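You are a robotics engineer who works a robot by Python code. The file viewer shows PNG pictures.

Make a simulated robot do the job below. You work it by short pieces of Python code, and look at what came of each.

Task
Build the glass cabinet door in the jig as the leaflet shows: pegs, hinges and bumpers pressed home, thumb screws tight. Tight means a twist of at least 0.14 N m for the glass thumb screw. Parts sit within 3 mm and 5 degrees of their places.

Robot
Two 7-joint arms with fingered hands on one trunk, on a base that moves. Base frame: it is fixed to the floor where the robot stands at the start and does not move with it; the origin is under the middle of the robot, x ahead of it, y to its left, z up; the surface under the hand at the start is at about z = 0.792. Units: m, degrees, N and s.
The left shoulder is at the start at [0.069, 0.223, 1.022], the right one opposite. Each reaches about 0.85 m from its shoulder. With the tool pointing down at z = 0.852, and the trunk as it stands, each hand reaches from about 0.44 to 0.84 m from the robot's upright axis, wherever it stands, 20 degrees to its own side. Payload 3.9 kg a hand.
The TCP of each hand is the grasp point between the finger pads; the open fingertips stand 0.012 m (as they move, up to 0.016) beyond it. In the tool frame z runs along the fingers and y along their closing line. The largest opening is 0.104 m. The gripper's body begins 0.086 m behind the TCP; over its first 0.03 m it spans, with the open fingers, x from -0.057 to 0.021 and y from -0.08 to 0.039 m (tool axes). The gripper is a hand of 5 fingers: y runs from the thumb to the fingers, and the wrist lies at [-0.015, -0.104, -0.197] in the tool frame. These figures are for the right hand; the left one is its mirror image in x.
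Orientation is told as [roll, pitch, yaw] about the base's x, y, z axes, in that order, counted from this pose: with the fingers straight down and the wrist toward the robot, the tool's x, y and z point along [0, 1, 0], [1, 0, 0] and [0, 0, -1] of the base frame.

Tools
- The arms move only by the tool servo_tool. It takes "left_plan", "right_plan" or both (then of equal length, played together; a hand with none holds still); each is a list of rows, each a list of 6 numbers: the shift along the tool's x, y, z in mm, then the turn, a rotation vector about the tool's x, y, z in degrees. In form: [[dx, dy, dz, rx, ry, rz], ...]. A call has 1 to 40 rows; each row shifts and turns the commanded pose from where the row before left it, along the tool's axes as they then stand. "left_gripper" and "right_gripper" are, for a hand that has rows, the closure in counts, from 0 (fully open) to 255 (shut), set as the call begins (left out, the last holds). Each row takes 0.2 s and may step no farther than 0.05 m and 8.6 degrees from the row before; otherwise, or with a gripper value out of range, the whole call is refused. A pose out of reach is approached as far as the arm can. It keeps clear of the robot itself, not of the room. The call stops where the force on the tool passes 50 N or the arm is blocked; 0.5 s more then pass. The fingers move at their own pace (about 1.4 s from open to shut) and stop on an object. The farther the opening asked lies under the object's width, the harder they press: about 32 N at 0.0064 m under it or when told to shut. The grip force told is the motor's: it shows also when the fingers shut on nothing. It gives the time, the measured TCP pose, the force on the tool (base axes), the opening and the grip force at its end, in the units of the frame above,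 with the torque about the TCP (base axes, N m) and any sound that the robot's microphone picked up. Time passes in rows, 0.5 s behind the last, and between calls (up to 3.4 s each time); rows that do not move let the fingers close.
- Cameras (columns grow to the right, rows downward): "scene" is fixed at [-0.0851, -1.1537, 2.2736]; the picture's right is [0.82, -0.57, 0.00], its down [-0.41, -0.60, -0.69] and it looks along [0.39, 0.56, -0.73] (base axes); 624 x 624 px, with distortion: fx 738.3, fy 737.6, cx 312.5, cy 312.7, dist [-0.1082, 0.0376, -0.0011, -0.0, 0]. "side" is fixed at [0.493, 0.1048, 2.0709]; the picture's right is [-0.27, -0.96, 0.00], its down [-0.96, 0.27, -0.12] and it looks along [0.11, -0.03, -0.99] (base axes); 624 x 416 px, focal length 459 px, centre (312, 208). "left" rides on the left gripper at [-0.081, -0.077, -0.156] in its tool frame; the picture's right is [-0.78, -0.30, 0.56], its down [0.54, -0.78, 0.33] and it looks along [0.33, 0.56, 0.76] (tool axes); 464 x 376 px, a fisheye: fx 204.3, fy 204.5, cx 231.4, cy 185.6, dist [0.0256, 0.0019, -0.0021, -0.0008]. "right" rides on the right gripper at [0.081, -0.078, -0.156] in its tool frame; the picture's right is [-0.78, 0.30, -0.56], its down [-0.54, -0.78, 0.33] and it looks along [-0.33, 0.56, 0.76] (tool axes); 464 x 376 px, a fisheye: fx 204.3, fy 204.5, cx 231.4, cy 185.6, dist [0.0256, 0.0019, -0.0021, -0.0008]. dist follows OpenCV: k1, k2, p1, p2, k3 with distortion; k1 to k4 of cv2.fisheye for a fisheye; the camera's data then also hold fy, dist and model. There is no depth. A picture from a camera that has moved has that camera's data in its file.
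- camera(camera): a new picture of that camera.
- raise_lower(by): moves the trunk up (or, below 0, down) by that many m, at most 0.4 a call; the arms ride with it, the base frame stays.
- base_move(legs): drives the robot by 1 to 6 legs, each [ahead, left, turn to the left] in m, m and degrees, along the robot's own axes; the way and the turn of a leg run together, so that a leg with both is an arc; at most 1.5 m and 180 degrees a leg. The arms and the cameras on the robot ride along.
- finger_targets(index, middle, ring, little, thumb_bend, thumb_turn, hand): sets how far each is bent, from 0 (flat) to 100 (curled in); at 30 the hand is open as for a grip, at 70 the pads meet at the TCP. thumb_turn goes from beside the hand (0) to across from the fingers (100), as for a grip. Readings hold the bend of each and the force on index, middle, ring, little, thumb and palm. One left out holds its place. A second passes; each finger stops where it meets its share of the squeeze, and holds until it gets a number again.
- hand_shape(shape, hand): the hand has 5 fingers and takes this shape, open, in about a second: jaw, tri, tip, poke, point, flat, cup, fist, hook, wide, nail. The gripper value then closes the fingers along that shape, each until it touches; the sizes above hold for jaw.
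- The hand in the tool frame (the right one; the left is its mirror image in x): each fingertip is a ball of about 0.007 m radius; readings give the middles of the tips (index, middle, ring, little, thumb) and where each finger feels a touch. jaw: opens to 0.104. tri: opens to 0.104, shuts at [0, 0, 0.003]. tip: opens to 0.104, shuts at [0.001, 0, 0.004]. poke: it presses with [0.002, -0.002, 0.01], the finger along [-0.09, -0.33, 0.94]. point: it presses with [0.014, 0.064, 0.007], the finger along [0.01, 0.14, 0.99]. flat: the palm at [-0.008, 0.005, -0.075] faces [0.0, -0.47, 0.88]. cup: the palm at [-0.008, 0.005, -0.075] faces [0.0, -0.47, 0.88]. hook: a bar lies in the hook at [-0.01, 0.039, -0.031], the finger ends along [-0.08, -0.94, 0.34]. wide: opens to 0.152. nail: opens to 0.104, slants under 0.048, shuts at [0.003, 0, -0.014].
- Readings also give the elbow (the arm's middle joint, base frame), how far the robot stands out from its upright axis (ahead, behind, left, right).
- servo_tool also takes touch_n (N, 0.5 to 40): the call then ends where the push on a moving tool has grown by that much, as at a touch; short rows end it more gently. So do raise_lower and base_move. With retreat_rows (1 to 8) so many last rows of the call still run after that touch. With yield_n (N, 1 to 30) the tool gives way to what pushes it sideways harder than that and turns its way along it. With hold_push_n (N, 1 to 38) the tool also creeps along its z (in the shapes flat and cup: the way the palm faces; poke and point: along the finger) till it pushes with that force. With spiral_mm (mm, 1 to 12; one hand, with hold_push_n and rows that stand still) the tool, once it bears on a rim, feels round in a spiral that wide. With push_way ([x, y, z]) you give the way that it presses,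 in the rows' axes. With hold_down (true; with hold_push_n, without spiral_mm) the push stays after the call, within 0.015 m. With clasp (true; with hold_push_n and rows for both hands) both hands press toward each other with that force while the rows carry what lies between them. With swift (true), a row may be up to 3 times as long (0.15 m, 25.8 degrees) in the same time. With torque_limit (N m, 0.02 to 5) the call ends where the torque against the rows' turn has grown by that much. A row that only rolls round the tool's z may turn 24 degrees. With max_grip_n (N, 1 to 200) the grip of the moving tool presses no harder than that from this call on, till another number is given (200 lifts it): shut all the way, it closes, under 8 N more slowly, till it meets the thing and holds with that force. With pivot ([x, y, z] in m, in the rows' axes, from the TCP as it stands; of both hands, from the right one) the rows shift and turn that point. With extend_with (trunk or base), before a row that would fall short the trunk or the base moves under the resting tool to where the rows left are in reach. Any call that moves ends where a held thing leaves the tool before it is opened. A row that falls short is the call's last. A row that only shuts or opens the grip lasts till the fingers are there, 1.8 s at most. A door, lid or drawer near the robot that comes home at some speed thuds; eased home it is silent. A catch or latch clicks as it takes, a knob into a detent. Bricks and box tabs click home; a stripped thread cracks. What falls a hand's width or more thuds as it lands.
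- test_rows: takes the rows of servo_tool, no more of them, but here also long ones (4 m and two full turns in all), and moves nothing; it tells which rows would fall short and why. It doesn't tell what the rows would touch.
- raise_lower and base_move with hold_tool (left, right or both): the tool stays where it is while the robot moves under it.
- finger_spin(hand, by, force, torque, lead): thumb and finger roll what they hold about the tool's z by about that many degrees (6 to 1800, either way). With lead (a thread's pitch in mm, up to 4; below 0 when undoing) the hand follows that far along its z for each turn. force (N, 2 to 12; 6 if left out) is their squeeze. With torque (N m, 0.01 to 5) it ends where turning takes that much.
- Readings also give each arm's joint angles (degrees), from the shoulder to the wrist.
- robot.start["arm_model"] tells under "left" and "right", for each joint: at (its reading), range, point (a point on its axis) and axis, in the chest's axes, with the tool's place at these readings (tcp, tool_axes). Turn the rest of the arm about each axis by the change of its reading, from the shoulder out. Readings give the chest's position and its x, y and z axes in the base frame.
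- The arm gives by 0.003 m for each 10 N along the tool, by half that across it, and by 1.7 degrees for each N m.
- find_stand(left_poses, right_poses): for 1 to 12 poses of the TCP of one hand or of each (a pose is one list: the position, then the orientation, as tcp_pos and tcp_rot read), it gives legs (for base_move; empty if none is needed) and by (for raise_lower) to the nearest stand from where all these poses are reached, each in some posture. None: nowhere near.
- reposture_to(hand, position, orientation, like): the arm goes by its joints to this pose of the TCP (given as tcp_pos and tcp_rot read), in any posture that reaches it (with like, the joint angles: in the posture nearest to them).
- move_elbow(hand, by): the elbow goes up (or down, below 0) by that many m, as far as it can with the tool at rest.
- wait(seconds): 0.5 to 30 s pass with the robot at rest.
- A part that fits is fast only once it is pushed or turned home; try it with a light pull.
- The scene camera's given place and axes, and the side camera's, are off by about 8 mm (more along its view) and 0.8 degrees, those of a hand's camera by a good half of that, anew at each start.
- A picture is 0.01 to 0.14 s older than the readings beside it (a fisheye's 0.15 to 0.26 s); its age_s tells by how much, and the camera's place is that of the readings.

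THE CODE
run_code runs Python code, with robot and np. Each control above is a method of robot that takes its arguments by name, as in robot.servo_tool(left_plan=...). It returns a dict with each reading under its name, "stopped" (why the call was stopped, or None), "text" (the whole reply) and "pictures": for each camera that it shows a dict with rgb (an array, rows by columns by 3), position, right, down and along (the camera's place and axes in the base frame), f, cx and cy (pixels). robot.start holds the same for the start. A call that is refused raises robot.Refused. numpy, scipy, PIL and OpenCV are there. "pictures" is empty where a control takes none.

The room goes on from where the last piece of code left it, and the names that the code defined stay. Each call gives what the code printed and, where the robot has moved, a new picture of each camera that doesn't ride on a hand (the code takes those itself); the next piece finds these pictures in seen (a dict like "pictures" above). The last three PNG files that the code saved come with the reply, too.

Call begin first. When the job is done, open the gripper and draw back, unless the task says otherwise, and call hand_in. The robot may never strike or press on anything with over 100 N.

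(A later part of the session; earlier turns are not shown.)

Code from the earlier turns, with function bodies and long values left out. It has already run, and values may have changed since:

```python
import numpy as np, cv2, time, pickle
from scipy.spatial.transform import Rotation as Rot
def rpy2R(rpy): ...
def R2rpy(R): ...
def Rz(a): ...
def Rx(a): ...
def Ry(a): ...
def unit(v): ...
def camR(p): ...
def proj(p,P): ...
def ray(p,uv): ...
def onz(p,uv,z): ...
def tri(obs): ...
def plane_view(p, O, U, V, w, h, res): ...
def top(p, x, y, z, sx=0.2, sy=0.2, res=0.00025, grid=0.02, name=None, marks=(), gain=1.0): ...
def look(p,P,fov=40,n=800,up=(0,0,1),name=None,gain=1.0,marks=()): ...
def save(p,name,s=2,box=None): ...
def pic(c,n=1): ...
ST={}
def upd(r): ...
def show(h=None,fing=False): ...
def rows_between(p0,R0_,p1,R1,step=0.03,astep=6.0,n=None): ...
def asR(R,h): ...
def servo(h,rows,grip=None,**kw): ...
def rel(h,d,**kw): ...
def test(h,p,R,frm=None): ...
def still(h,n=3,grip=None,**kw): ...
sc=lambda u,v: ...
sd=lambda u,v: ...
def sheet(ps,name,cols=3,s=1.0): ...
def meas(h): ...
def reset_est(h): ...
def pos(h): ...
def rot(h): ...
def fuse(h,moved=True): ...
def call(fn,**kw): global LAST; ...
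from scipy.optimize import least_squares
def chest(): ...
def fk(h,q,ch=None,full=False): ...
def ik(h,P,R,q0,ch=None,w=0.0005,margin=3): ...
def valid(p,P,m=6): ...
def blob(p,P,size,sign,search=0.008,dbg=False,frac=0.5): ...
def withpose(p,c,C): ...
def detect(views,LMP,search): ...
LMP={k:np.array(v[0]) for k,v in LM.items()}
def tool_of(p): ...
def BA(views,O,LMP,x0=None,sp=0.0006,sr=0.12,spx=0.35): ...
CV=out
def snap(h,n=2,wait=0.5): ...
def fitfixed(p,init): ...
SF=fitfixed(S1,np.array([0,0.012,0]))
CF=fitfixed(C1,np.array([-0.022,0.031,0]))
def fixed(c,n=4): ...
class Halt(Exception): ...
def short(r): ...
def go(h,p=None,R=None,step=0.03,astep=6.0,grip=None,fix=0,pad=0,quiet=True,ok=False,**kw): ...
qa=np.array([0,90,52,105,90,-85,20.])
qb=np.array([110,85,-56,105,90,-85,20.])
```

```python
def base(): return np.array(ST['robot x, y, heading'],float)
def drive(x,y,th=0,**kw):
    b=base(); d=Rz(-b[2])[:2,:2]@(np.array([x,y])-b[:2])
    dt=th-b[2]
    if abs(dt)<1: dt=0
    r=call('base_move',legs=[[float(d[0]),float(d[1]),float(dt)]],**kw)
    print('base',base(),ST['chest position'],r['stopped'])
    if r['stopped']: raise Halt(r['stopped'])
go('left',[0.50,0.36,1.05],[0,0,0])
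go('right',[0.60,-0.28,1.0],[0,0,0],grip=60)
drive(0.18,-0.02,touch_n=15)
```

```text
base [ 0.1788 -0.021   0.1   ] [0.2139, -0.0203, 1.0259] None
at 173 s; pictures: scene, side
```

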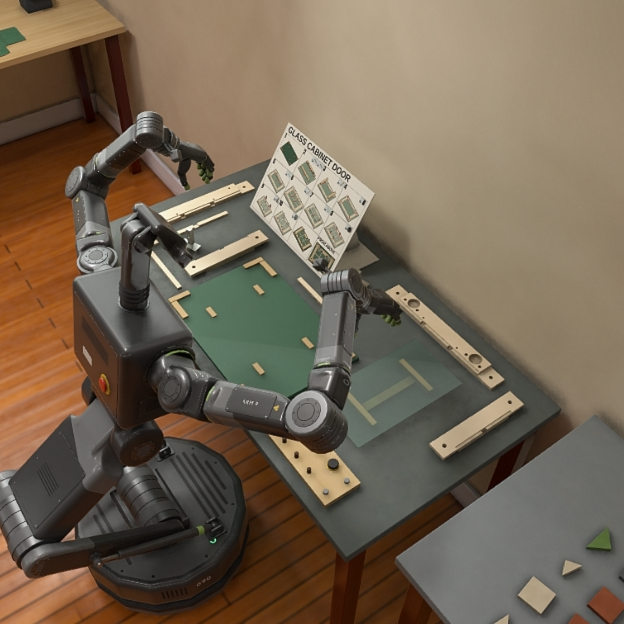

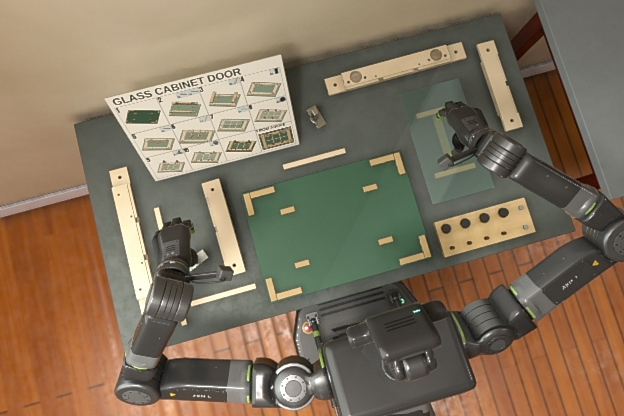

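```python
drive(0.22,-0.02,touch_n=15)
print(test('right',[0.97,-0.29,0.90],[0,0,0])); print(test('right',[0.97,-0.29,0.797],[0,0,0]))
go('right',[0.90,-0.29,0.90],[0,0,0]); a=snap('right')
go('right',[0.96,-0.29,0.88],[0,0,0]); b=snap('right')
print(ST['right_joint angles'],ST['right_elbow'])
top(a,0.96,-0.27,0.80,0.2,0.5,0.00035,0.02,'a'); top(b,0.96,-0.27,0.80,0.2,0.5,0.00035,0.02,'b'); save(b,'c')
```

```text
base [ 0.2245 -0.0212 -0.2   ] [0.2553, -0.0192, 1.0266] None
every row is in reach
right fingertips at the last pose, as now bent (base frame): [[1.017, -0.285, 0.896], [1.017, -0.302, 0.896], [1.017, -0.319, 0.9], [1.018, -0.334, 0.915], [0.923, -0.291, 0.897]]
every row is in reach
right fingertips at the last pose, as now bent (base frame): [[1.017, -0.285, 0.793], [1.017, -0.302, 0.793], [1.017, -0.319, 0.797], [1.018, -0.334, 0.812], [0.923, -0.291, 0.794]]
[117.2, 33.9, -108.1, 60.0, 87.9, -54.6, 29.9] [0.5675, -0.4117, 1.0836]
at 180 s; pictures: scene, side, a.png, b.png, c.png
```

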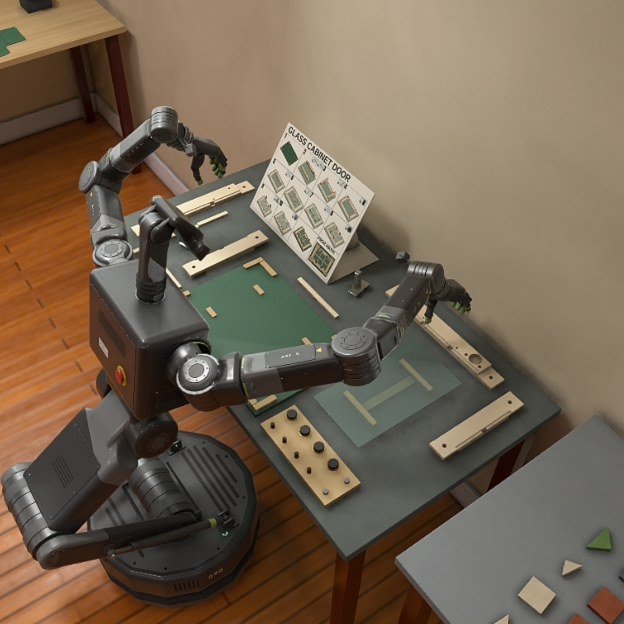

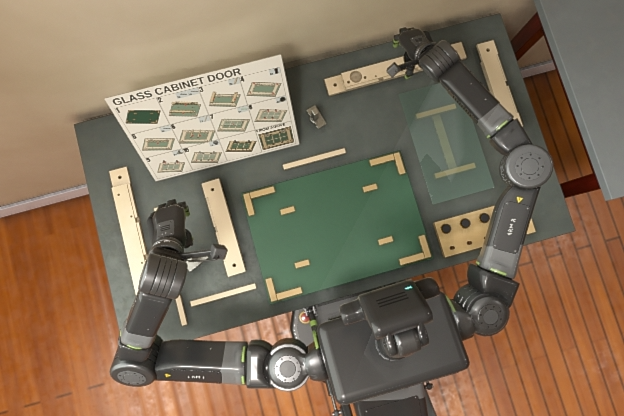

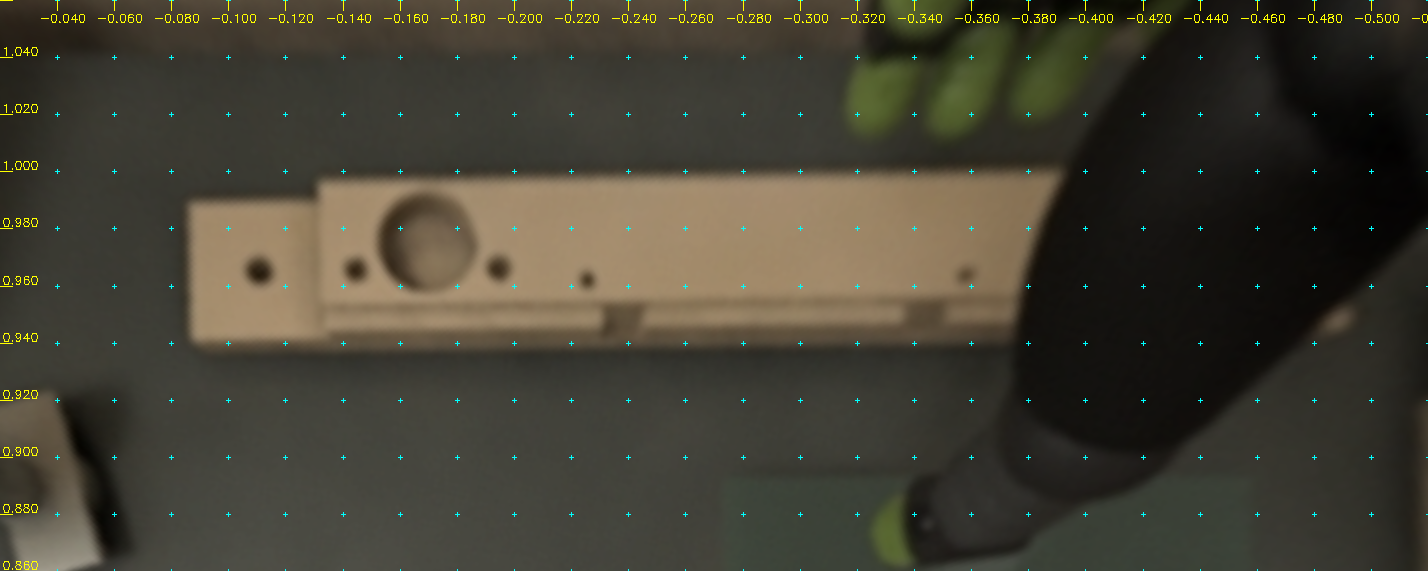

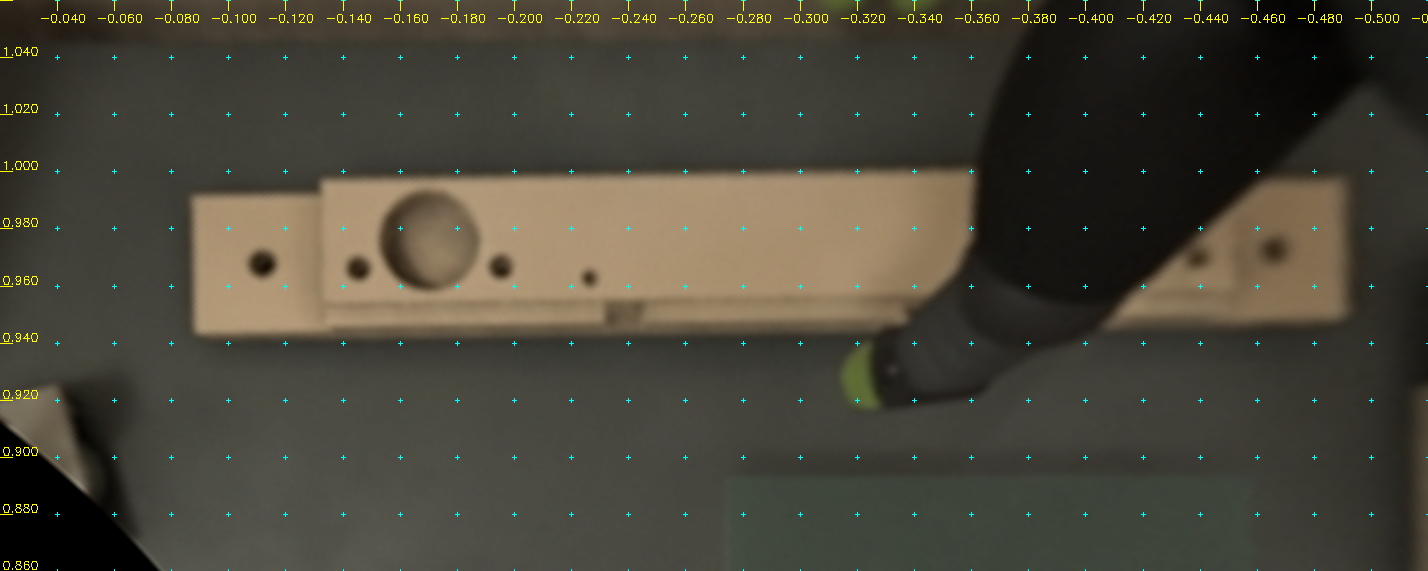

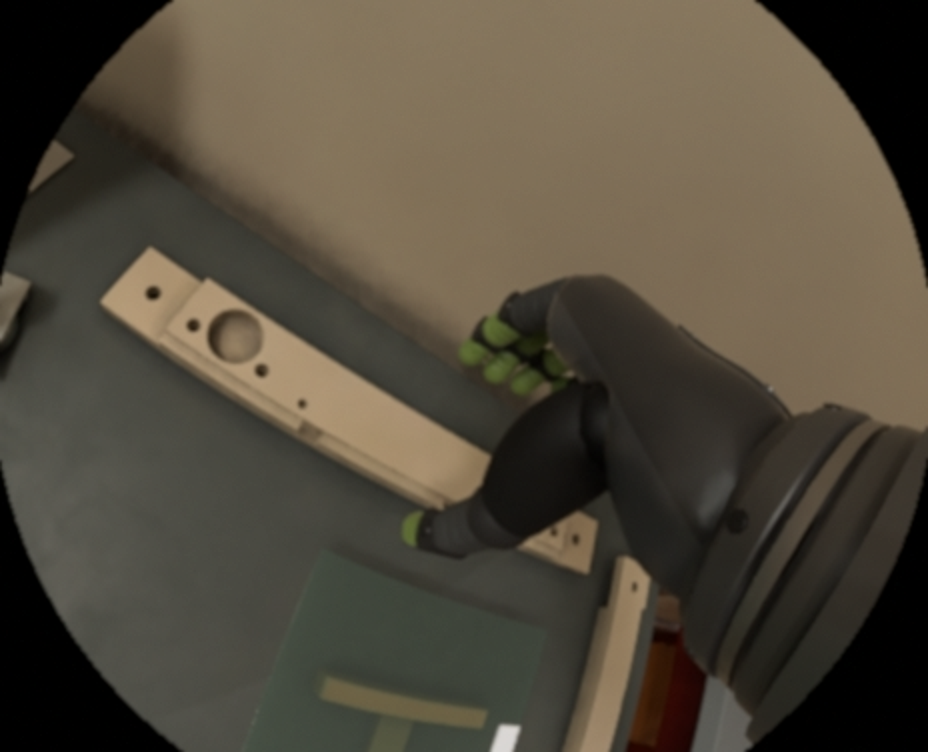

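```python
def hole(p,P,size=0.010,search=0.006,sign=-1):
    b=blob(p,P,size,sign,search)
    if b is None: return None
    return onz(p,b[0],P[2])[0]
for nm,P,s in (('e1',[0.97,-0.107,0.790],0.01),('e2',[0.976,-0.477,0.790],0.01),('d1',[0.966,-0.145,0.80],0.008),('d2',[0.967,-0.195,0.80],0.008),('cup',[0.976,-0.170,0.80],0.035),('s1',[0.963,-0.226,0.80],0.005),('s2',[0.964,-0.358,0.80],0.005)):
    print(nm,[hole(p,P,s) for p in (a,b,SF,CF,CV[22],CV[23])])
top(CV[21],0.73,-0.37,0.80,0.4,0.3,0.0005,0.02,'a',gain=1.6); top(CF,0.73,-0.37,0.80,0.4,0.3,0.0005,0.02,'b',gain=1.3); top(SF,0.73,-0.37,0.80,0.4,0.3,0.0005,0.02,'c',gain=1.3)
```

```text
e1 [array([ 0.9707, -0.1066,  0.79  ]), array([ 0.9715, -0.1075,  0.79  ]), array([ 0.971 , -0.1075,  0.79  ]), array([ 0.9702, -0.1064,  0.79  ]), None, array([ 0.9724, -0.1074,  0.79  ])]
e2 [None, array([ 0.9765, -0.4766,  0.79  ]), array([ 0.9749, -0.4763,  0.79  ]), array([ 0.9738, -0.476 ,  0.79  ]), array([ 0.9787, -0.4778,  0.79  ]), None]
d1 [array([ 0.9655, -0.1445,  0.8   ]), array([ 0.966 , -0.1454,  0.8   ]), array([ 0.9653, -0.1453,  0.8   ]), array([ 0.9647, -0.1449,  0.8   ]), None, array([ 0.9666, -0.1457,  0.8   ])]
d2 [array([ 0.966 , -0.1944,  0.8   ]), array([ 0.9665, -0.1952,  0.8   ]), array([ 0.9661, -0.1952,  0.8   ]), array([ 0.9653, -0.1945,  0.8   ]), array([ 0.9685, -0.1946,  0.8   ]), array([ 0.9669, -0.196 ,  0.8   ])]
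cup [array([ 0.9754, -0.1688,  0.8   ]), array([ 0.9759, -0.1694,  0.8   ]), array([ 0.9753, -0.1702,  0.8   ]), array([ 0.9758, -0.164 ,  0.8   ]), array([ 0.9796, -0.1649,  0.8   ]), array([ 0.9806, -0.1667,  0.8   ])]
s1 [array([ 0.9619, -0.2256,  0.8   ]), array([ 0.9627, -0.2263,  0.8   ]), array([ 0.9618, -0.2263,  0.8   ]), array([ 0.9608, -0.2257,  0.8   ]), array([ 0.9644, -0.2259,  0.8   ]), None]
s2 [array([ 0.9636, -0.3581,  0.8   ]), None, array([ 0.9633, -0.3581,  0.8   ]), array([ 0.9624, -0.3575,  0.8   ]), array([ 0.9657, -0.3586,  0.8   ]), None]
at 180 s; pictures: a.png, b.png, c.png
```

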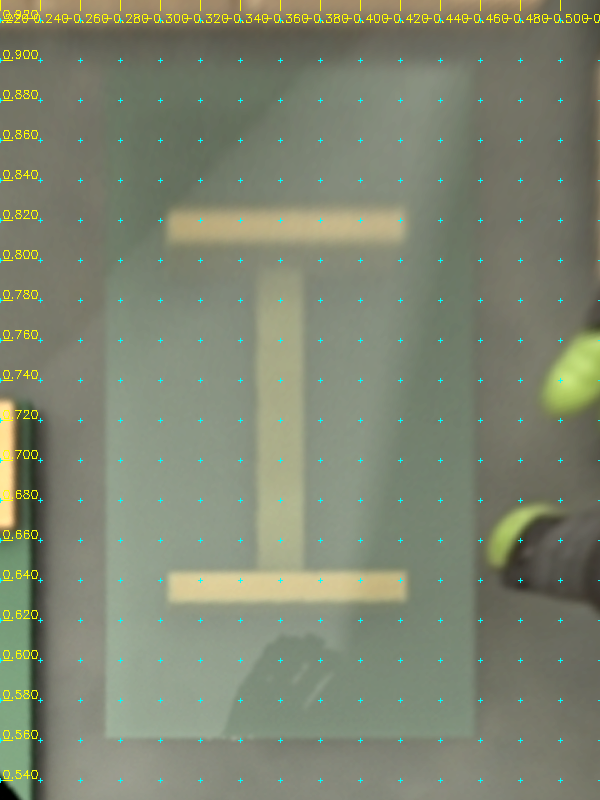

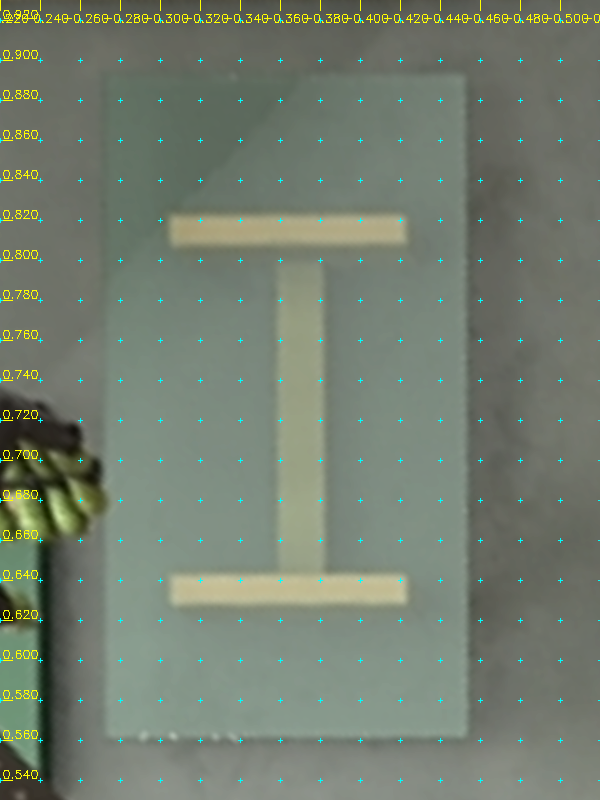

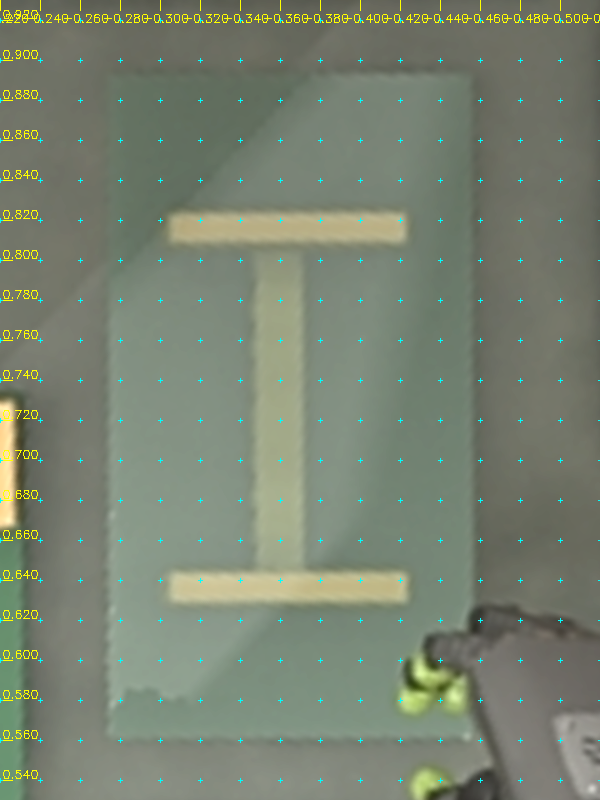

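```python
go('right',[0.9731,-0.284,0.83],[0,0,0.7],grip=75)
go('right',[0.9731,-0.284,0.7945],[0,0,0.7],step=0.005,touch_n=4,quiet=False)
still('right',4,grip=255,max_grip_n=25); show('right',True)
g0=snap('right')
print([hole(g0,P,s) for P,s in (([0.97,-0.107,0.790],0.01),([0.966,-0.195,0.80],0.008),([0.976,-0.477,0.790],0.01))])
rel('right',[0,0,0.02],step=0.005); call('wait',seconds=0.5); show('right',True)
g1=snap('right'); save(g1,'a')
```

```text
right p=[0.9743, -0.2823, 0.7951] r=[-0.1, 0.3, 0.7] F=[1.4, -0.7, -0.5] T=[0.01, -0.03, -0.02] w=0.0722 g=0.0
right p=[0.9742, -0.2822, 0.7955] r=[-0.1, 0.2, 0.9] F=[1.2, -0.1, 0.1] T=[0.02, 0.07, 0.11] w=0.0398 g=24.9
   ff=[13.3, 7.7, 3.5, 0.0, 24.1, 0.1] bend=[53.0, 53.0, 53.0, 58.0, 55.0, 100.0] tips=[[0.005, 0.0294, 0.0036], [-0.0111, 0.0288, 0.0042], [-0.028, 0.0289, -0.0004], [-0.0429, 0.025, -0.0118], [-0.0002, -0.0296, 0.0027]]
    left_mean force : [0.08, -0.08, 0.28]
    right_mean force : [0.05, 0.0, 0.16]
    right_touch : [[0.005, 0.0253, 0.0032], [-0.0115, 0.0254, 0.0041], [-0.0278, 0.025, 0.0002], None, [-0.0006, -0.0242, 0.0029]]
[array([ 0.973 , -0.1079,  0.79  ]), array([ 0.9671, -0.1956,  0.8   ]), None]
right p=[0.9725, -0.2836, 0.8141] r=[0.0, 0.2, 0.7] F=[0.1, 0.7, -2.6] T=[0.02, 0.05, 0.02] w=0.0393 g=24.6
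   ff=[13.0, 8.2, 4.2, 0.0, 25.3, 0.0] bend=[53.0, 53.0, 53.0, 59.0, 55.0, 100.0] tips=[[0.005, 0.0294, 0.0036], [-0.0114, 0.0293, 0.0039], [-0.0281, 0.0294, -0.0003], [-0.0429, 0.0243, -0.0124], [0.0004, -0.0303, 0.0036]]
    left_mean force : [0.4, 0.05, 0.07]
    right_mean force : [0.13, -0.12, -2.06]
    right_touch : [[0.0051, 0.0245, 0.0038], [-0.0113, 0.0254, 0.0038], [-0.0278, 0.0237, 0.001], None, [0.0002, -0.0241, 0.0037]]
at 188 s; pictures: scene, side, a.png
```

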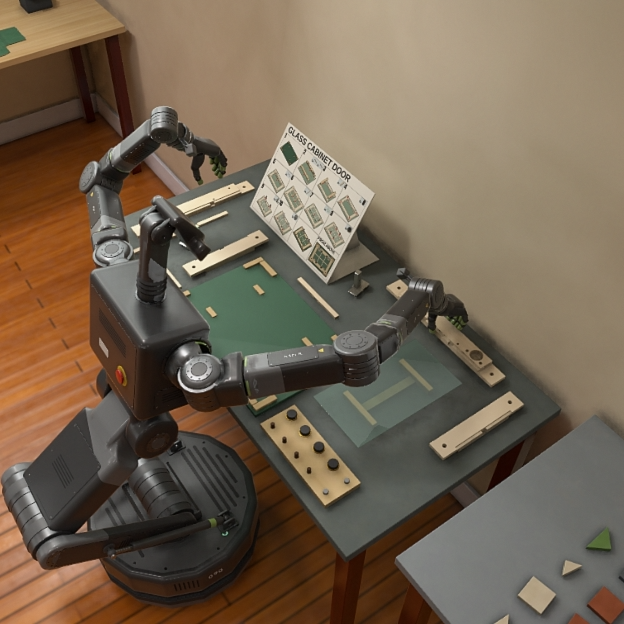

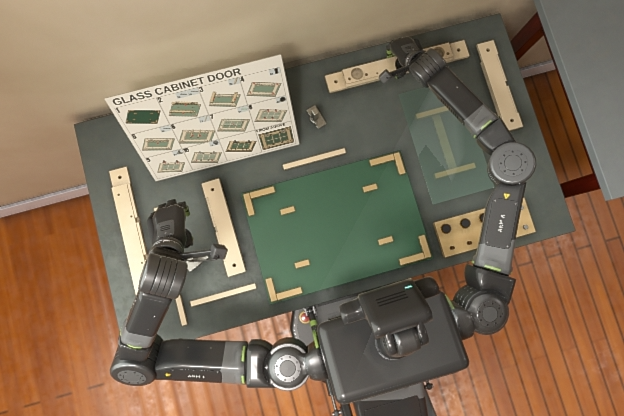

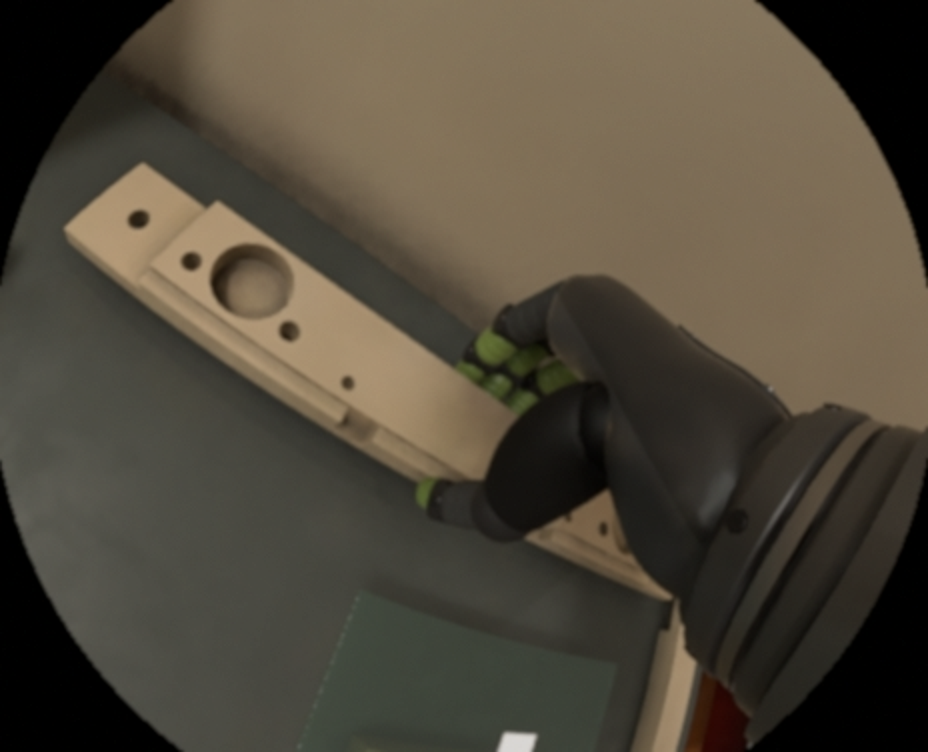

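```python
rel('right',[0,0,0.085],step=0.012)
rel('right',[-0.07,0,0],step=0.02)
drive(0.04,0.03)
show('right')
go('right',[0.686,-0.1,0.90],[0,0,0],step=0.02)
go('right',[0.686,0.009,0.90],[0,0,0],step=0.02)
go('right',[0.686,0.009,0.825],[0,0,0],step=0.012,touch_n=4)
g2=snap('right'); sv=fixed('side'); cv_=fixed('scene')
STA={'e1':([0,0.185,0.01],0.01),'e2':([0,-0.185,0.01],0.01),'d1':([-0.006,0.147,0.02],0.008),'d2':([-0.006,0.097,0.02],0.008),'d3':([-0.006,-0.097,0.02],0.008),'d4':([-0.006,-0.147,0.02],0.008),'s1':([-0.0105,0.066,0.02],0.005),'s2':([-0.0105,-0.066,0.02],0.005)}
def fitpart(model,P,R,views,search=0.005,prior=(3,3,1.0,0.7,0.7,2),verbose=True):
    P=np.array(P,float); x=np.zeros(6)
    def mk(x): return P+x[:3]/1000,Rot.from_rotvec(np.radians(x[3:])).as_matrix()@R
    for it in range(2):
        p_,R_=mk(x); ob=[]
        for vi,v in enumerate(views):
            for k,(m,s) in model.items():
                X=p_+R_@np.array(m); b=blob(v,X,s,-1,search if it==0 else 0.003)
                if b is not None and 0.5*s<b[1]<1.25*s+(0.003 if v.get('model')!='fisheye' else 0): ob.append((vi,k,b[0]))
        def f(x):
            p_,R_=mk(x)
            r=[(proj(views[vi],p_+R_@np.array(model[k][0]))[0]-u)/(0.5 if views[vi].get('model')=='fisheye' else 0.25) for vi,k,u in ob]
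            return np.r_[np.ravel(r),x/np.array(prior)]
        s=least_squares(f,x,loss='soft_l1'); s=least_squares(f,s.x,loss='cauchy',f_scale=2); x=s.x
    p_,R_=mk(x)
    if verbose:
        print('part',p_,Rot.from_matrix(R_).as_euler('xyz',degrees=True).round(2),[(vi,k,round(float(np.linalg.norm(proj(views[vi],p_+R_@np.array(model[k][0]))[0]-u)),1)) for vi,k,u in ob])
    return p_,R_
Pp,Rp=fitpart(STA,pos('right')+[0,-0.008,-0.0148],np.eye(3),[g2,sv,cv_])
fitpart(STA,Pp,Rp,[g2]); fitpart(STA,Pp,Rp,[sv,cv_]); print(pos('right'),R2rpy(rot('right')))
save(g2,'a')
```

```text
base [ 0.0429  0.0338 -0.3   ] [0.074, 0.0335, 1.0253] None
right p=[0.7212, -0.2325, 0.898] r=[0.0, 0.2, 0.7] F=[0.4, 0.7, -2.2] T=[-0.02, 0.04, 0.06] w=0.0392 g=24.5
    right_touch : [[0.0056, 0.0253, 0.0037], [-0.0116, 0.0247, 0.0038], [-0.0276, 0.0236, 0.0001], None, [-0.0007, -0.024, 0.0029]]
part [ 0.6855 -0.0006  0.8097] [ 1.35  0.13 -1.48] [(0, 'e1', 0.4), (0, 'd1', 0.1), (0, 'd2', 0.5), (0, 'd3', 0.9), (0, 's1', 0.6), (1, 'e1', 0.2), (1, 'e2', 0.2), (1, 'd1', 0.2), (1, 'd2', 0.2), (1, 'd3', 0.1), (1, 'd4', 0.1), (1, 's1', 0.1), (1, 's2', 0.1), (2, 'e2', 0.2), (2, 'd3', 0.2), (2, 'd4', 0.2), (2, 's2', 0.2)]
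part [ 0.6861 -0.0005  0.8099] [ 1.05  0.16 -1.4 ] [(0, 'e1', 0.1), (0, 'd1', 0.0), (0, 'd2', 0.1), (0, 'd3', 0.1), (0, 's1', 0.1)]
part [ 0.6853 -0.0005  0.8093] [ 1.43  0.09 -1.39] [(0, 'e1', 0.1), (0, 'e2', 0.2), (0, 'd1', 0.1), (0, 'd2', 0.1), (0, 'd3', 0.1), (0, 'd4', 0.1), (0, 's1', 0.1), (0, 's2', 0.0), (1, 'e2', 0.1), (1, 'd3', 0.1), (1, 'd4', 0.2), (1, 's2', 0.1)]
[0.6861 0.0091 0.8251] [0.0625 0.0313 0.0312]
at 201 s; pictures: scene, side, a.png
```

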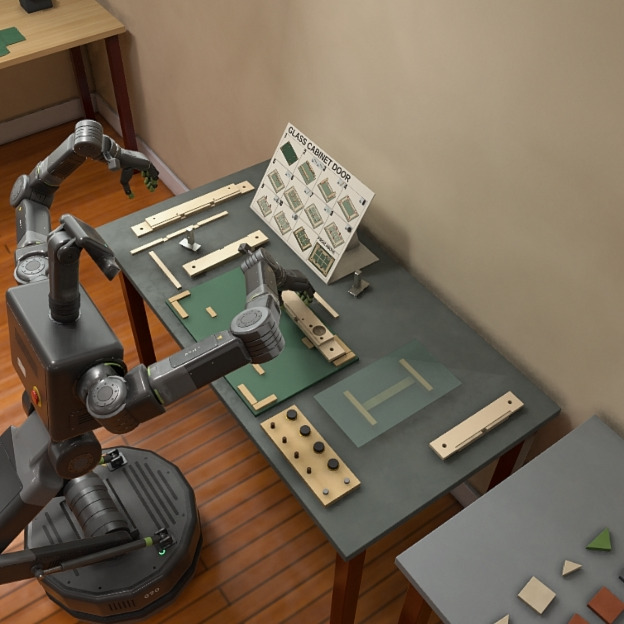

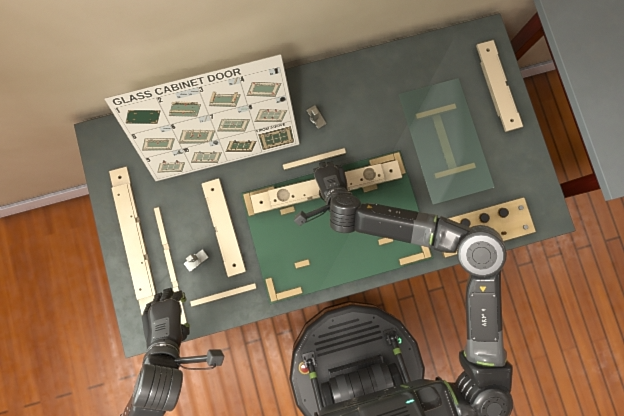

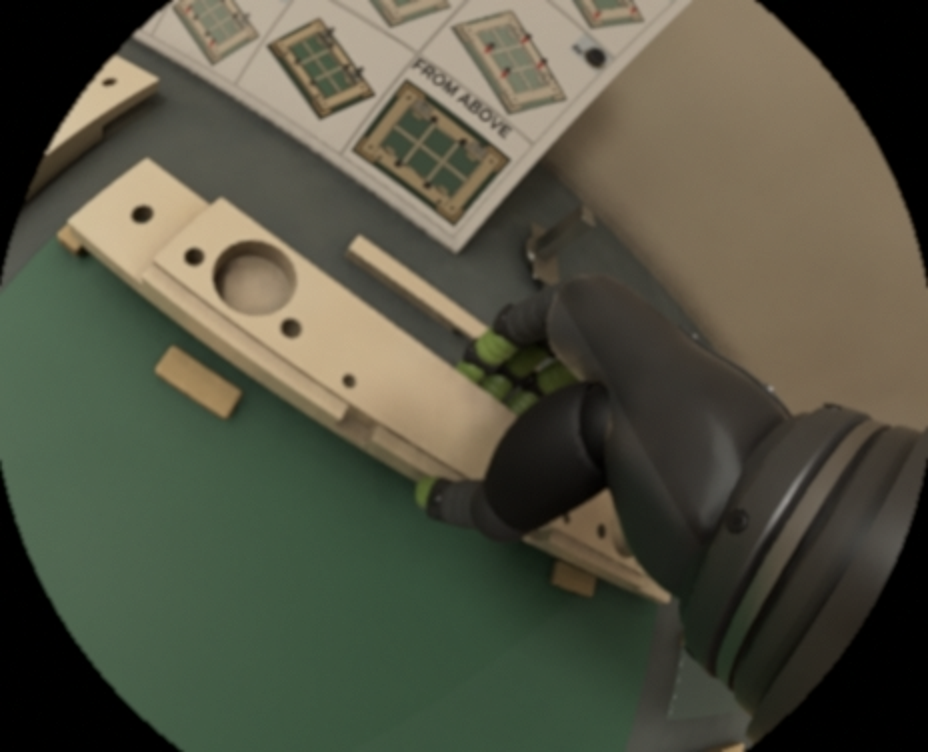

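```python
JC=np.array([0.576,0.0008,0.792]); JR=Rz(0.08)
def J(x,y,z=0): return JC+JR@np.array([x,y,z])
def align(h,Pp,Rp,Pt,Rt,**kw):
    D=Rt@Rp.T
    kw.setdefault('step',0.005); kw.setdefault('astep',1.5)
    return go(h,np.array(Pt)+D@(pos(h)-Pp),D@rot(h),**kw)
align('right',Pp,Rp,J(0.11,0,0.012),JR,touch_n=3)
g2=snap('right'); sv=fixed('side'); cv_=fixed('scene')
Pp,Rp=fitpart(STA,J(0.11,0,0.012),JR,[g2,sv,cv_]); fitpart(STA,Pp,Rp,[g2]); fitpart(STA,Pp,Rp,[sv,cv_]); show('right')
for k in ('b1','b3'): print(k,hole(g2,LMP[k],0.042,0.005,1),hole(sv,LMP[k],0.042,0.005,1),LMP[k])
top(sv,0.686,0,0.80,0.14,0.5,0.00035,0.02,'a'); top(g2,0.686,0.1,0.80,0.14,0.3,0.00025,0.02,'b')
```

```text
part [0.6858 0.0004 0.8045] [0.04 0.1  0.95] [(0, 'e1', 0.3), (0, 'd1', 0.2), (0, 'd2', 0.4), (0, 'd3', 0.8), (0, 's1', 0.5), (1, 'e1', 0.2), (1, 'e2', 0.2), (1, 'd1', 0.2), (1, 'd2', 0.2), (1, 'd3', 0.0), (1, 'd4', 0.1), (1, 's1', 0.2), (1, 's2', 0.1), (2, 'e2', 0.1), (2, 'd3', 0.2), (2, 'd4', 0.2), (2, 's2', 0.1)]
part [0.6864 0.0005 0.8045] [-0.18  0.11  1.04] [(0, 'e1', 0.1), (0, 'd1', 0.0), (0, 'd2', 0.1), (0, 'd3', 0.0), (0, 's1', 0.0)]
part [0.6855 0.0005 0.8043] [0.03 0.02 1.05] [(0, 'e1', 0.1), (0, 'e2', 0.2), (0, 'd1', 0.1), (0, 'd2', 0.0), (0, 'd3', 0.1), (0, 'd4', 0.1), (0, 's1', 0.1), (0, 's2', 0.1), (1, 'e2', 0.1), (1, 'd3', 0.2), (1, 'd4', 0.1), (1, 's2', 0.0)]
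right p=[0.6861, 0.0111, 0.8188] r=[-1.2, 0.1, 1.5] F=[-0.4, -0.1, -2.0] T=[0.01, 0.01, 0.0] w=0.0385 g=25.3
    left_mean force : [-0.3, 0.02, -0.07]
    right_mean force : [-0.23, -0.39, -2.35]
    right_touch : [[0.0051, 0.0252, 0.0036], [-0.0122, 0.0256, 0.004], [-0.0289, 0.0243, 0.0001], None, [-0.0007, -0.0244, 0.0028]]
b1 [0.6527 0.1207 0.7958] None [0.6527 0.1207 0.7958]
b3 [ 0.6531 -0.1197  0.7954] [ 0.6527 -0.1191  0.7954] [ 0.653  -0.1188  0.7954]
at 202 s; pictures: scene, side, a.png, b.png
```

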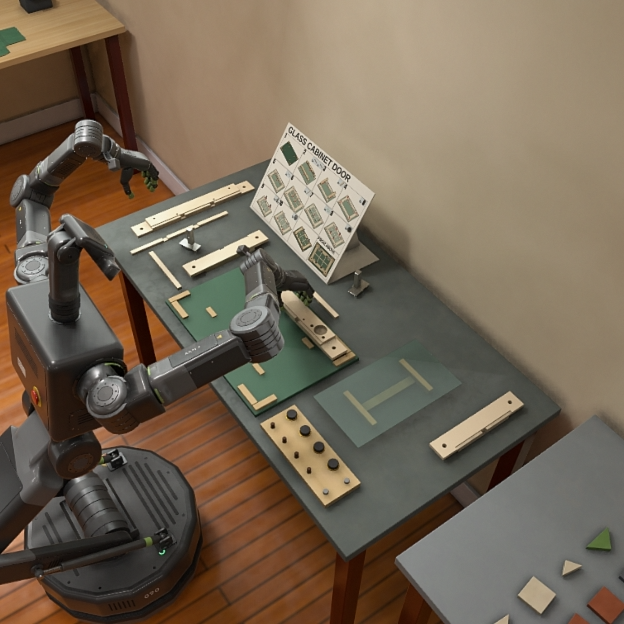

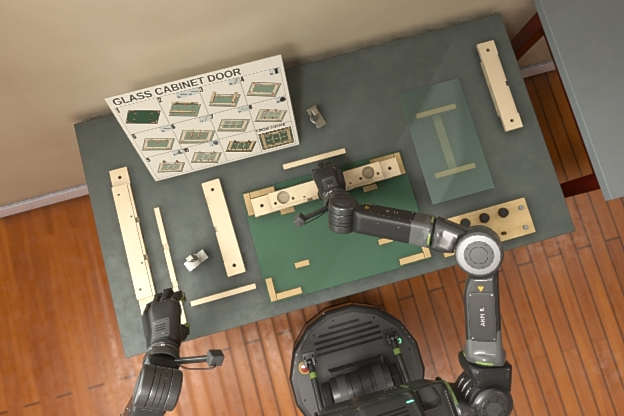

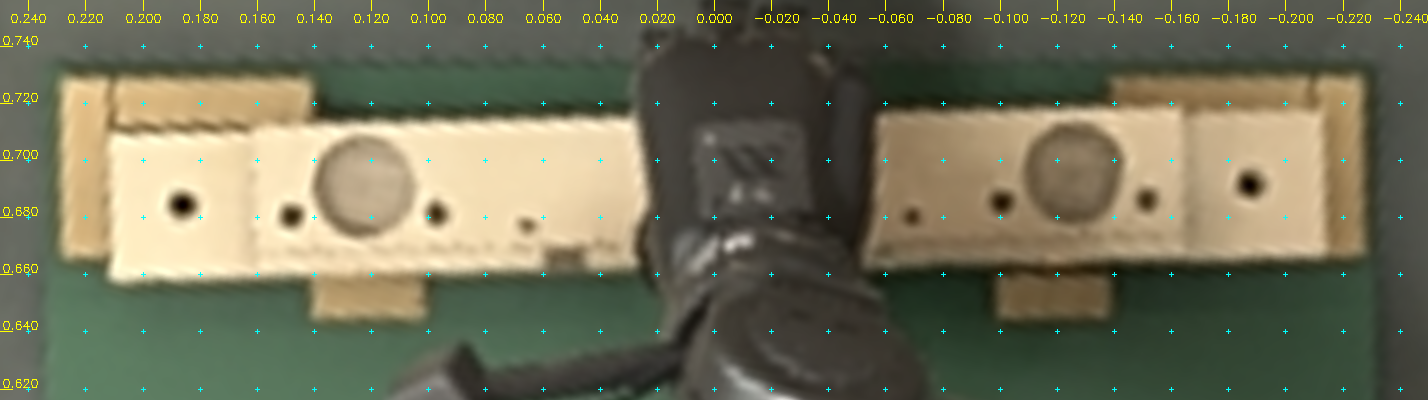

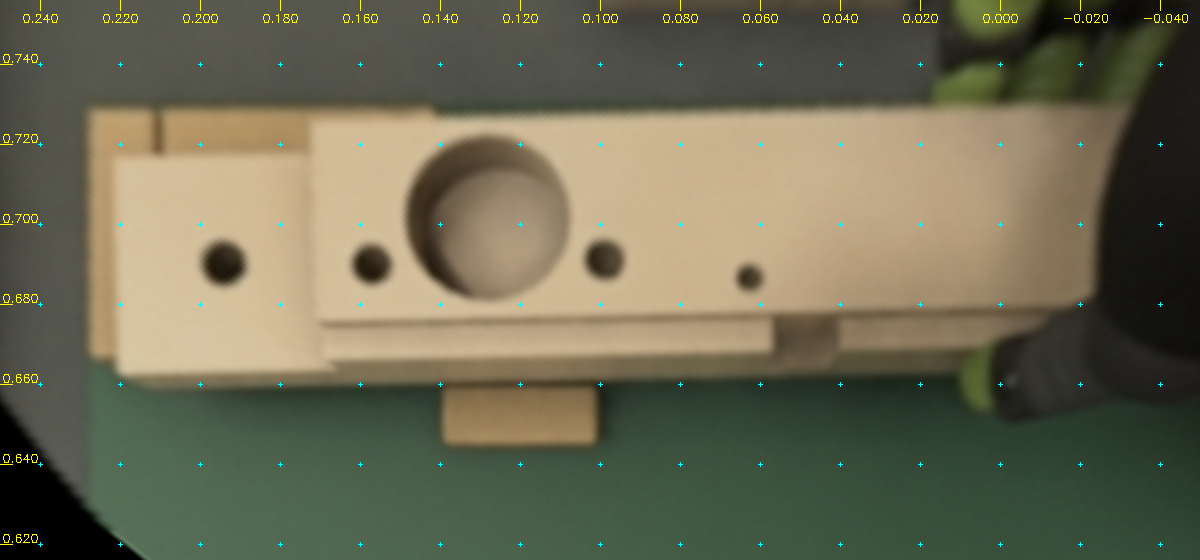

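```python
def measure(h,model,P,R,**kw):
    global gv,sv,cv_
    gv=snap(h); sv=fixed('side',3); cv_=fixed('scene',3)
    return fitpart(model,P,R,[gv,sv,cv_],verbose=False,**kw)
def perr(Pp,Rp,Pt,Rt): return (Pp-Pt)*1000,np.degrees(Rot.from_matrix(Rp@Rt.T).as_rotvec())
def servo_part(h,model,Pp,Rp,Pt,Rt,n=4,tol=(0.35,0.15),gain=0.8):
    for i in range(n):
        e,a=perr(Pp,Rp,Pt,Rt)
        if np.abs(e[:2]).max()<tol[0] and abs(a[2])<tol[1] and np.abs(a[:2]).max()<0.5 and abs(e[2])<1: break
        P1=Pp+(Pt-Pp)*(gain if np.abs(e).max()<2 else 1); R1=Rot.from_rotvec(-np.radians(a)*gain).as_matrix()@Rp
        align(h,Pp,Rp,P1,R1,step=0.003,astep=0.4,touch_n=3)
        Pp,Rp=measure(h,model,P1,R1); print('err',*perr(Pp,Rp,Pt,Rt),'tool',R2rpy(rot(h)).round(2),ST[h+'_bend'])
    return Pp,Rp
Pp,Rp=servo_part('right',STA,Pp,Rp,J(0.11,0,0.011),JR)
```

```text
err [ 0.6038 -0.1423  0.3477] [-0.15    0.0236  0.248 ] tool [-1.32 -0.13  0.82] [53.0, 53.0, 53.0, 59.0, 55.0, 100.0]
err [-0.0862 -0.1647  0.3867] [-0.0322  0.0326  0.1724] tool [-1.28 -0.16  0.64] [53.0, 53.0, 53.0, 59.0, 55.0, 100.0]
err [ 0.4323  0.3723 -0.1335] [ 0.7501 -0.0047  0.0234] tool [-1.32 -0.16  0.58] [53.0, 53.0, 53.0, 59.0, 55.0, 100.0]
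err [-0.4392  0.8565 -0.7217] [ 0.1611  0.1705 -1.6719] tool [-1.84 -0.14  0.5 ] [53.0, 53.0, 53.0, 59.0, 55.0, 100.0]
at 207 s; pictures: scene, side
```

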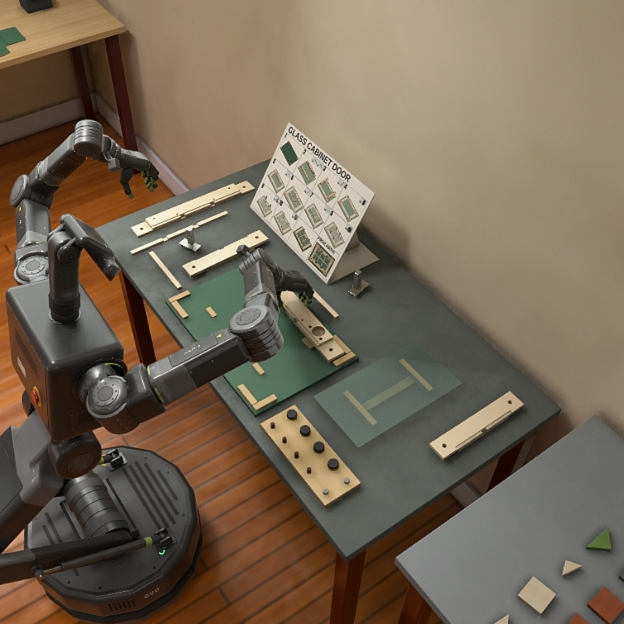

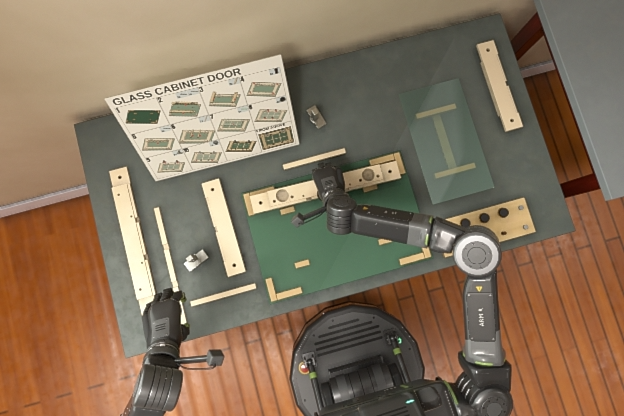

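```python
for i in range(8):
    g=snap('right',1,0.5); P_,R_=fitpart(STA,Pp,Rp,[g],verbose=False,search=0.008); print(ST['time'],*perr(P_,R_,J(0.11,0,0.011),JR),ST['right_width'],ST['right_grip_force'],ST['right_finger forces'])
    Pp,Rp=P_,R_
```

```text
207.5 [ 0.2146  0.796  -0.4484] [-0.0583  0.1995 -1.4495] 0.0384 24.9 [14.0, 7.4, 3.2, 0.0, 24.4, 0.0]
208.0 [ 0.2028  0.7983 -0.3905] [-0.0814  0.1944 -1.4541] 0.0384 25.4 [13.9, 7.4, 3.1, 0.0, 24.4, 0.0]
208.5 [ 0.1054  0.8408 -0.3798] [-0.111   0.1948 -1.342 ] 0.0386 25.2 [13.0, 7.6, 3.9, 0.0, 24.5, 0.1]
209.0 [ 0.2374  1.0592 -0.4711] [-0.1769  0.1939 -0.6827] 0.0386 25.2 [12.9, 7.6, 3.8, 0.0, 24.4, 0.0]
209.5 [ 0.2348  1.0543 -0.4871] [-0.1789  0.1936 -0.6922] 0.0386 24.8 [12.9, 7.5, 3.9, 0.0, 24.5, 0.0]
210.0 [ 0.237   1.0589 -0.4945] [-0.1758  0.1874 -0.6858] 0.0386 25.0 [12.9, 7.6, 3.9, 0.0, 24.5, 0.0]
210.5 [ 0.2362  1.0613 -0.4815] [-0.1801  0.1828 -0.6876] 0.0386 24.8 [12.9, 7.6, 4.0, 0.0, 24.4, 0.1]
211.0 [ 0.2307  1.055  -0.4815] [-0.1772  0.1848 -0.6912] 0.0386 24.9 [12.9, 7.6, 3.9, 0.0, 24.5, 0.1]
at 211 s; pictures: scene, side
```

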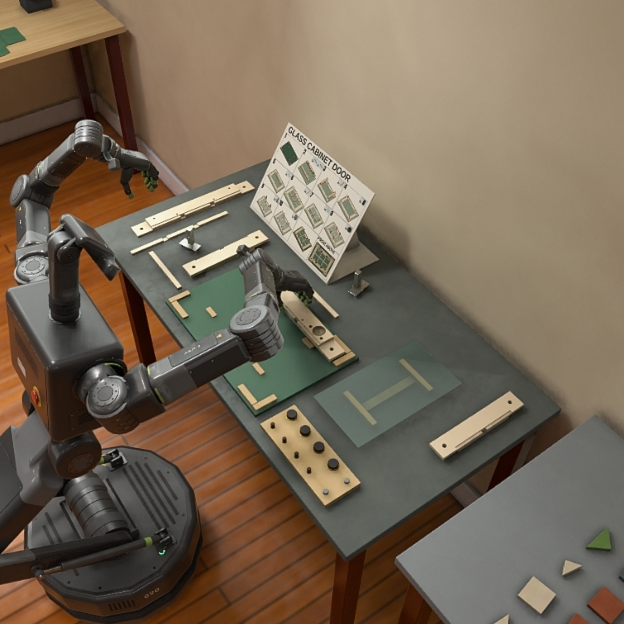

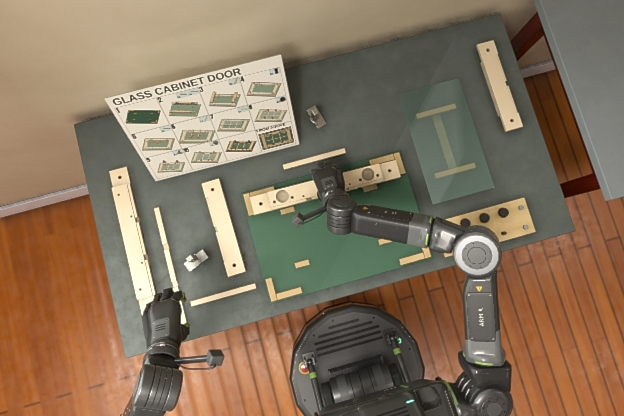

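```python
def down(h,d,step=0.001,**kw):
    return go(h,pos(h)-[0,0,d],None,step=step,ok=True,**kw)
Pt=J(0.11,0,0.011)
Pp,Rp=measure('right',STA,Pp,Rp)
Pp,Rp=servo_part('right',STA,Pp,Rp,Pt,JR,n=6,tol=(0.45,0.17),gain=0.9)
e,a=perr(Pp,Rp,Pt,JR)
if abs(a[2])<0.25:
    down('right',0.013,step=0.002,touch_n=4)
    Pp,Rp=measure('right',STA,Pp-[0,0,0.009],Rp); print(*perr(Pp,Rp,J(0.11,0,0),JR)); show('right')
```

```text
err [-0.2334 -0.6418  0.3811] [-0.0963  0.0407 -0.554 ] tool [-1.88 -0.5   1.31] [53.0, 53.0, 53.0, 59.0, 55.0, 100.0]
err [-0.086   0.25    0.3088] [ 0.0043 -0.0063 -0.0384] tool [-1.84 -0.48  1.8 ] [53.0, 53.0, 53.0, 59.0, 55.0, 100.0]
[ 0.2133 -0.0895 -0.6788] [-0.2279  0.0654  0.0191]
right p=[0.6872, 0.0108, 0.8057] r=[-1.8, -0.2, 1.5] F=[-0.8, -0.3, 1.7] T=[0.01, 0.05, -0.1] w=0.0387 g=25.5
    left_mean force : [-0.05, 0.34, 0.27]
    right_mean force : [-0.55, -0.26, 1.84]
    right_touch : [[0.0051, 0.0247, 0.004], [-0.0103, 0.025, 0.0041], [-0.0274, 0.0245, 0.0003], None, [-0.0008, -0.0244, 0.0029]]
at 216 s; pictures: scene, side
```

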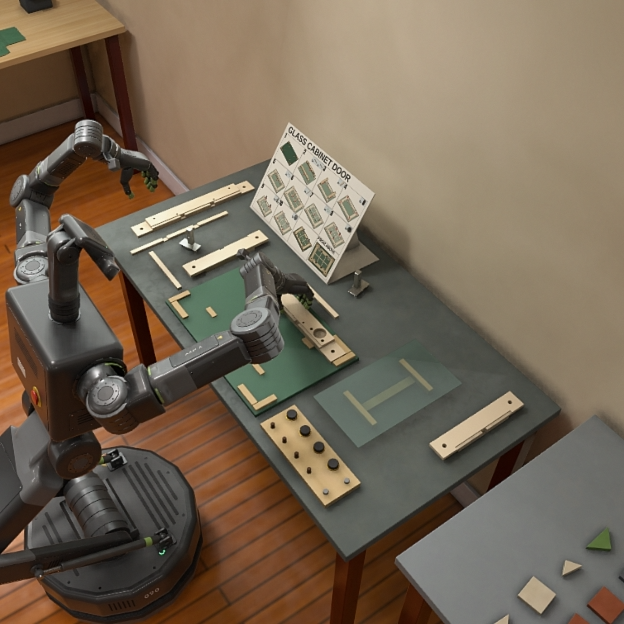

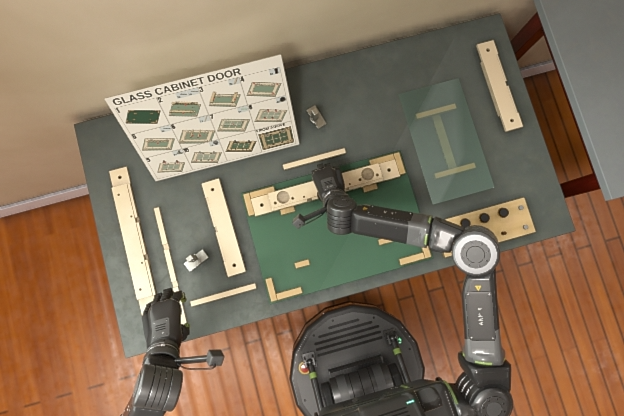

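```python
still('right',3,grip=80)
rel('right',[0,0,0.03],step=0.008); rel('right',[0,0,0.06])
gv=snap('right'); sv=fixed('side'); cv_=fixed('scene'); fitpart(STA,J(0.11,0,0),JR,[gv,sv,cv_])
go('right',[0.48,-0.28,1.05],[0,0,0])
drive(0.08,0.24)
print(test('left',[0.676,0.552,0.90],[0,0,-90]))
go('left',[0.676,0.552,0.90],[0,0,-90],grip=75)
a=snap('left'); print(ST['left_joint angles'],ST['left_elbow'])
STB={'e1':([0,0.185,0.01],0.01),'e2':([0,-0.185,0.01],0.01),'b1':([-0.010,0.135,0.02],0.006),'b2':([-0.010,-0.135,0.02],0.006),'s1':([0.0105,0.066,0.02],0.005),'s2':([0.0105,-0.066,0.02],0.005)}
Pp,Rp=fitpart(STB,[0.684,0.552,0.780],Rz(-90),[a,SF,CF]); fitpart(STB,Pp,Rp,[a]); save(a,'a')
```

```text
part [0.6862 0.0013 0.7916] [-0.08  0.01  0.17] [(0, 'e1', 0.3), (0, 'e2', 0.2), (0, 'd1', 0.2), (0, 'd2', 0.2), (0, 'd4', 0.3), (0, 's1', 0.2), (1, 'e1', 0.1), (1, 'e2', 0.1), (1, 'd1', 0.1), (1, 'd2', 0.1), (1, 'd3', 0.2), (1, 'd4', 0.1), (1, 's1', 0.1), (1, 's2', 0.2), (2, 'e2', 0.2), (2, 'd3', 0.2), (2, 'd4', 0.1), (2, 's2', 0.1)]
base [0.0746 0.2382 0.2   ] [0.1092, 0.2372, 1.0247] None
every row is in reach
left fingertips at the last pose, as now bent (base frame): [[0.67, 0.522, 0.896], [0.687, 0.523, 0.896], [0.704, 0.522, 0.9], [0.718, 0.52, 0.912], [0.676, 0.58, 0.897]]
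[94.0, 40.0, -49.5, 52.7, 100.4, -105.3, -72.5] [0.4037, 0.6619, 0.9917]
part [0.6845 0.5526 0.7796] [  0.04  -0.05 -89.96] [(0, 'e1', 0.3), (0, 'e2', 0.1), (0, 'b2', 0.1), (0, 's1', 0.1), (0, 's2', 0.1), (1, 'e1', 0.1), (1, 'b1', 0.1), (1, 's1', 0.1), (1, 's2', 0.0), (2, 'e1', 0.2), (2, 'e2', 0.2), (2, 'b1', 0.1), (2, 'b2', 0.1)]
part [0.6845 0.5527 0.7796] [ -0.1   -0.05 -89.99] [(0, 'e1', 0.1), (0, 'e2', 0.1), (0, 'b2', 0.1), (0, 's1', 0.1), (0, 's2', 0.1)]
at 231 s; pictures: scene, side, a.png
```

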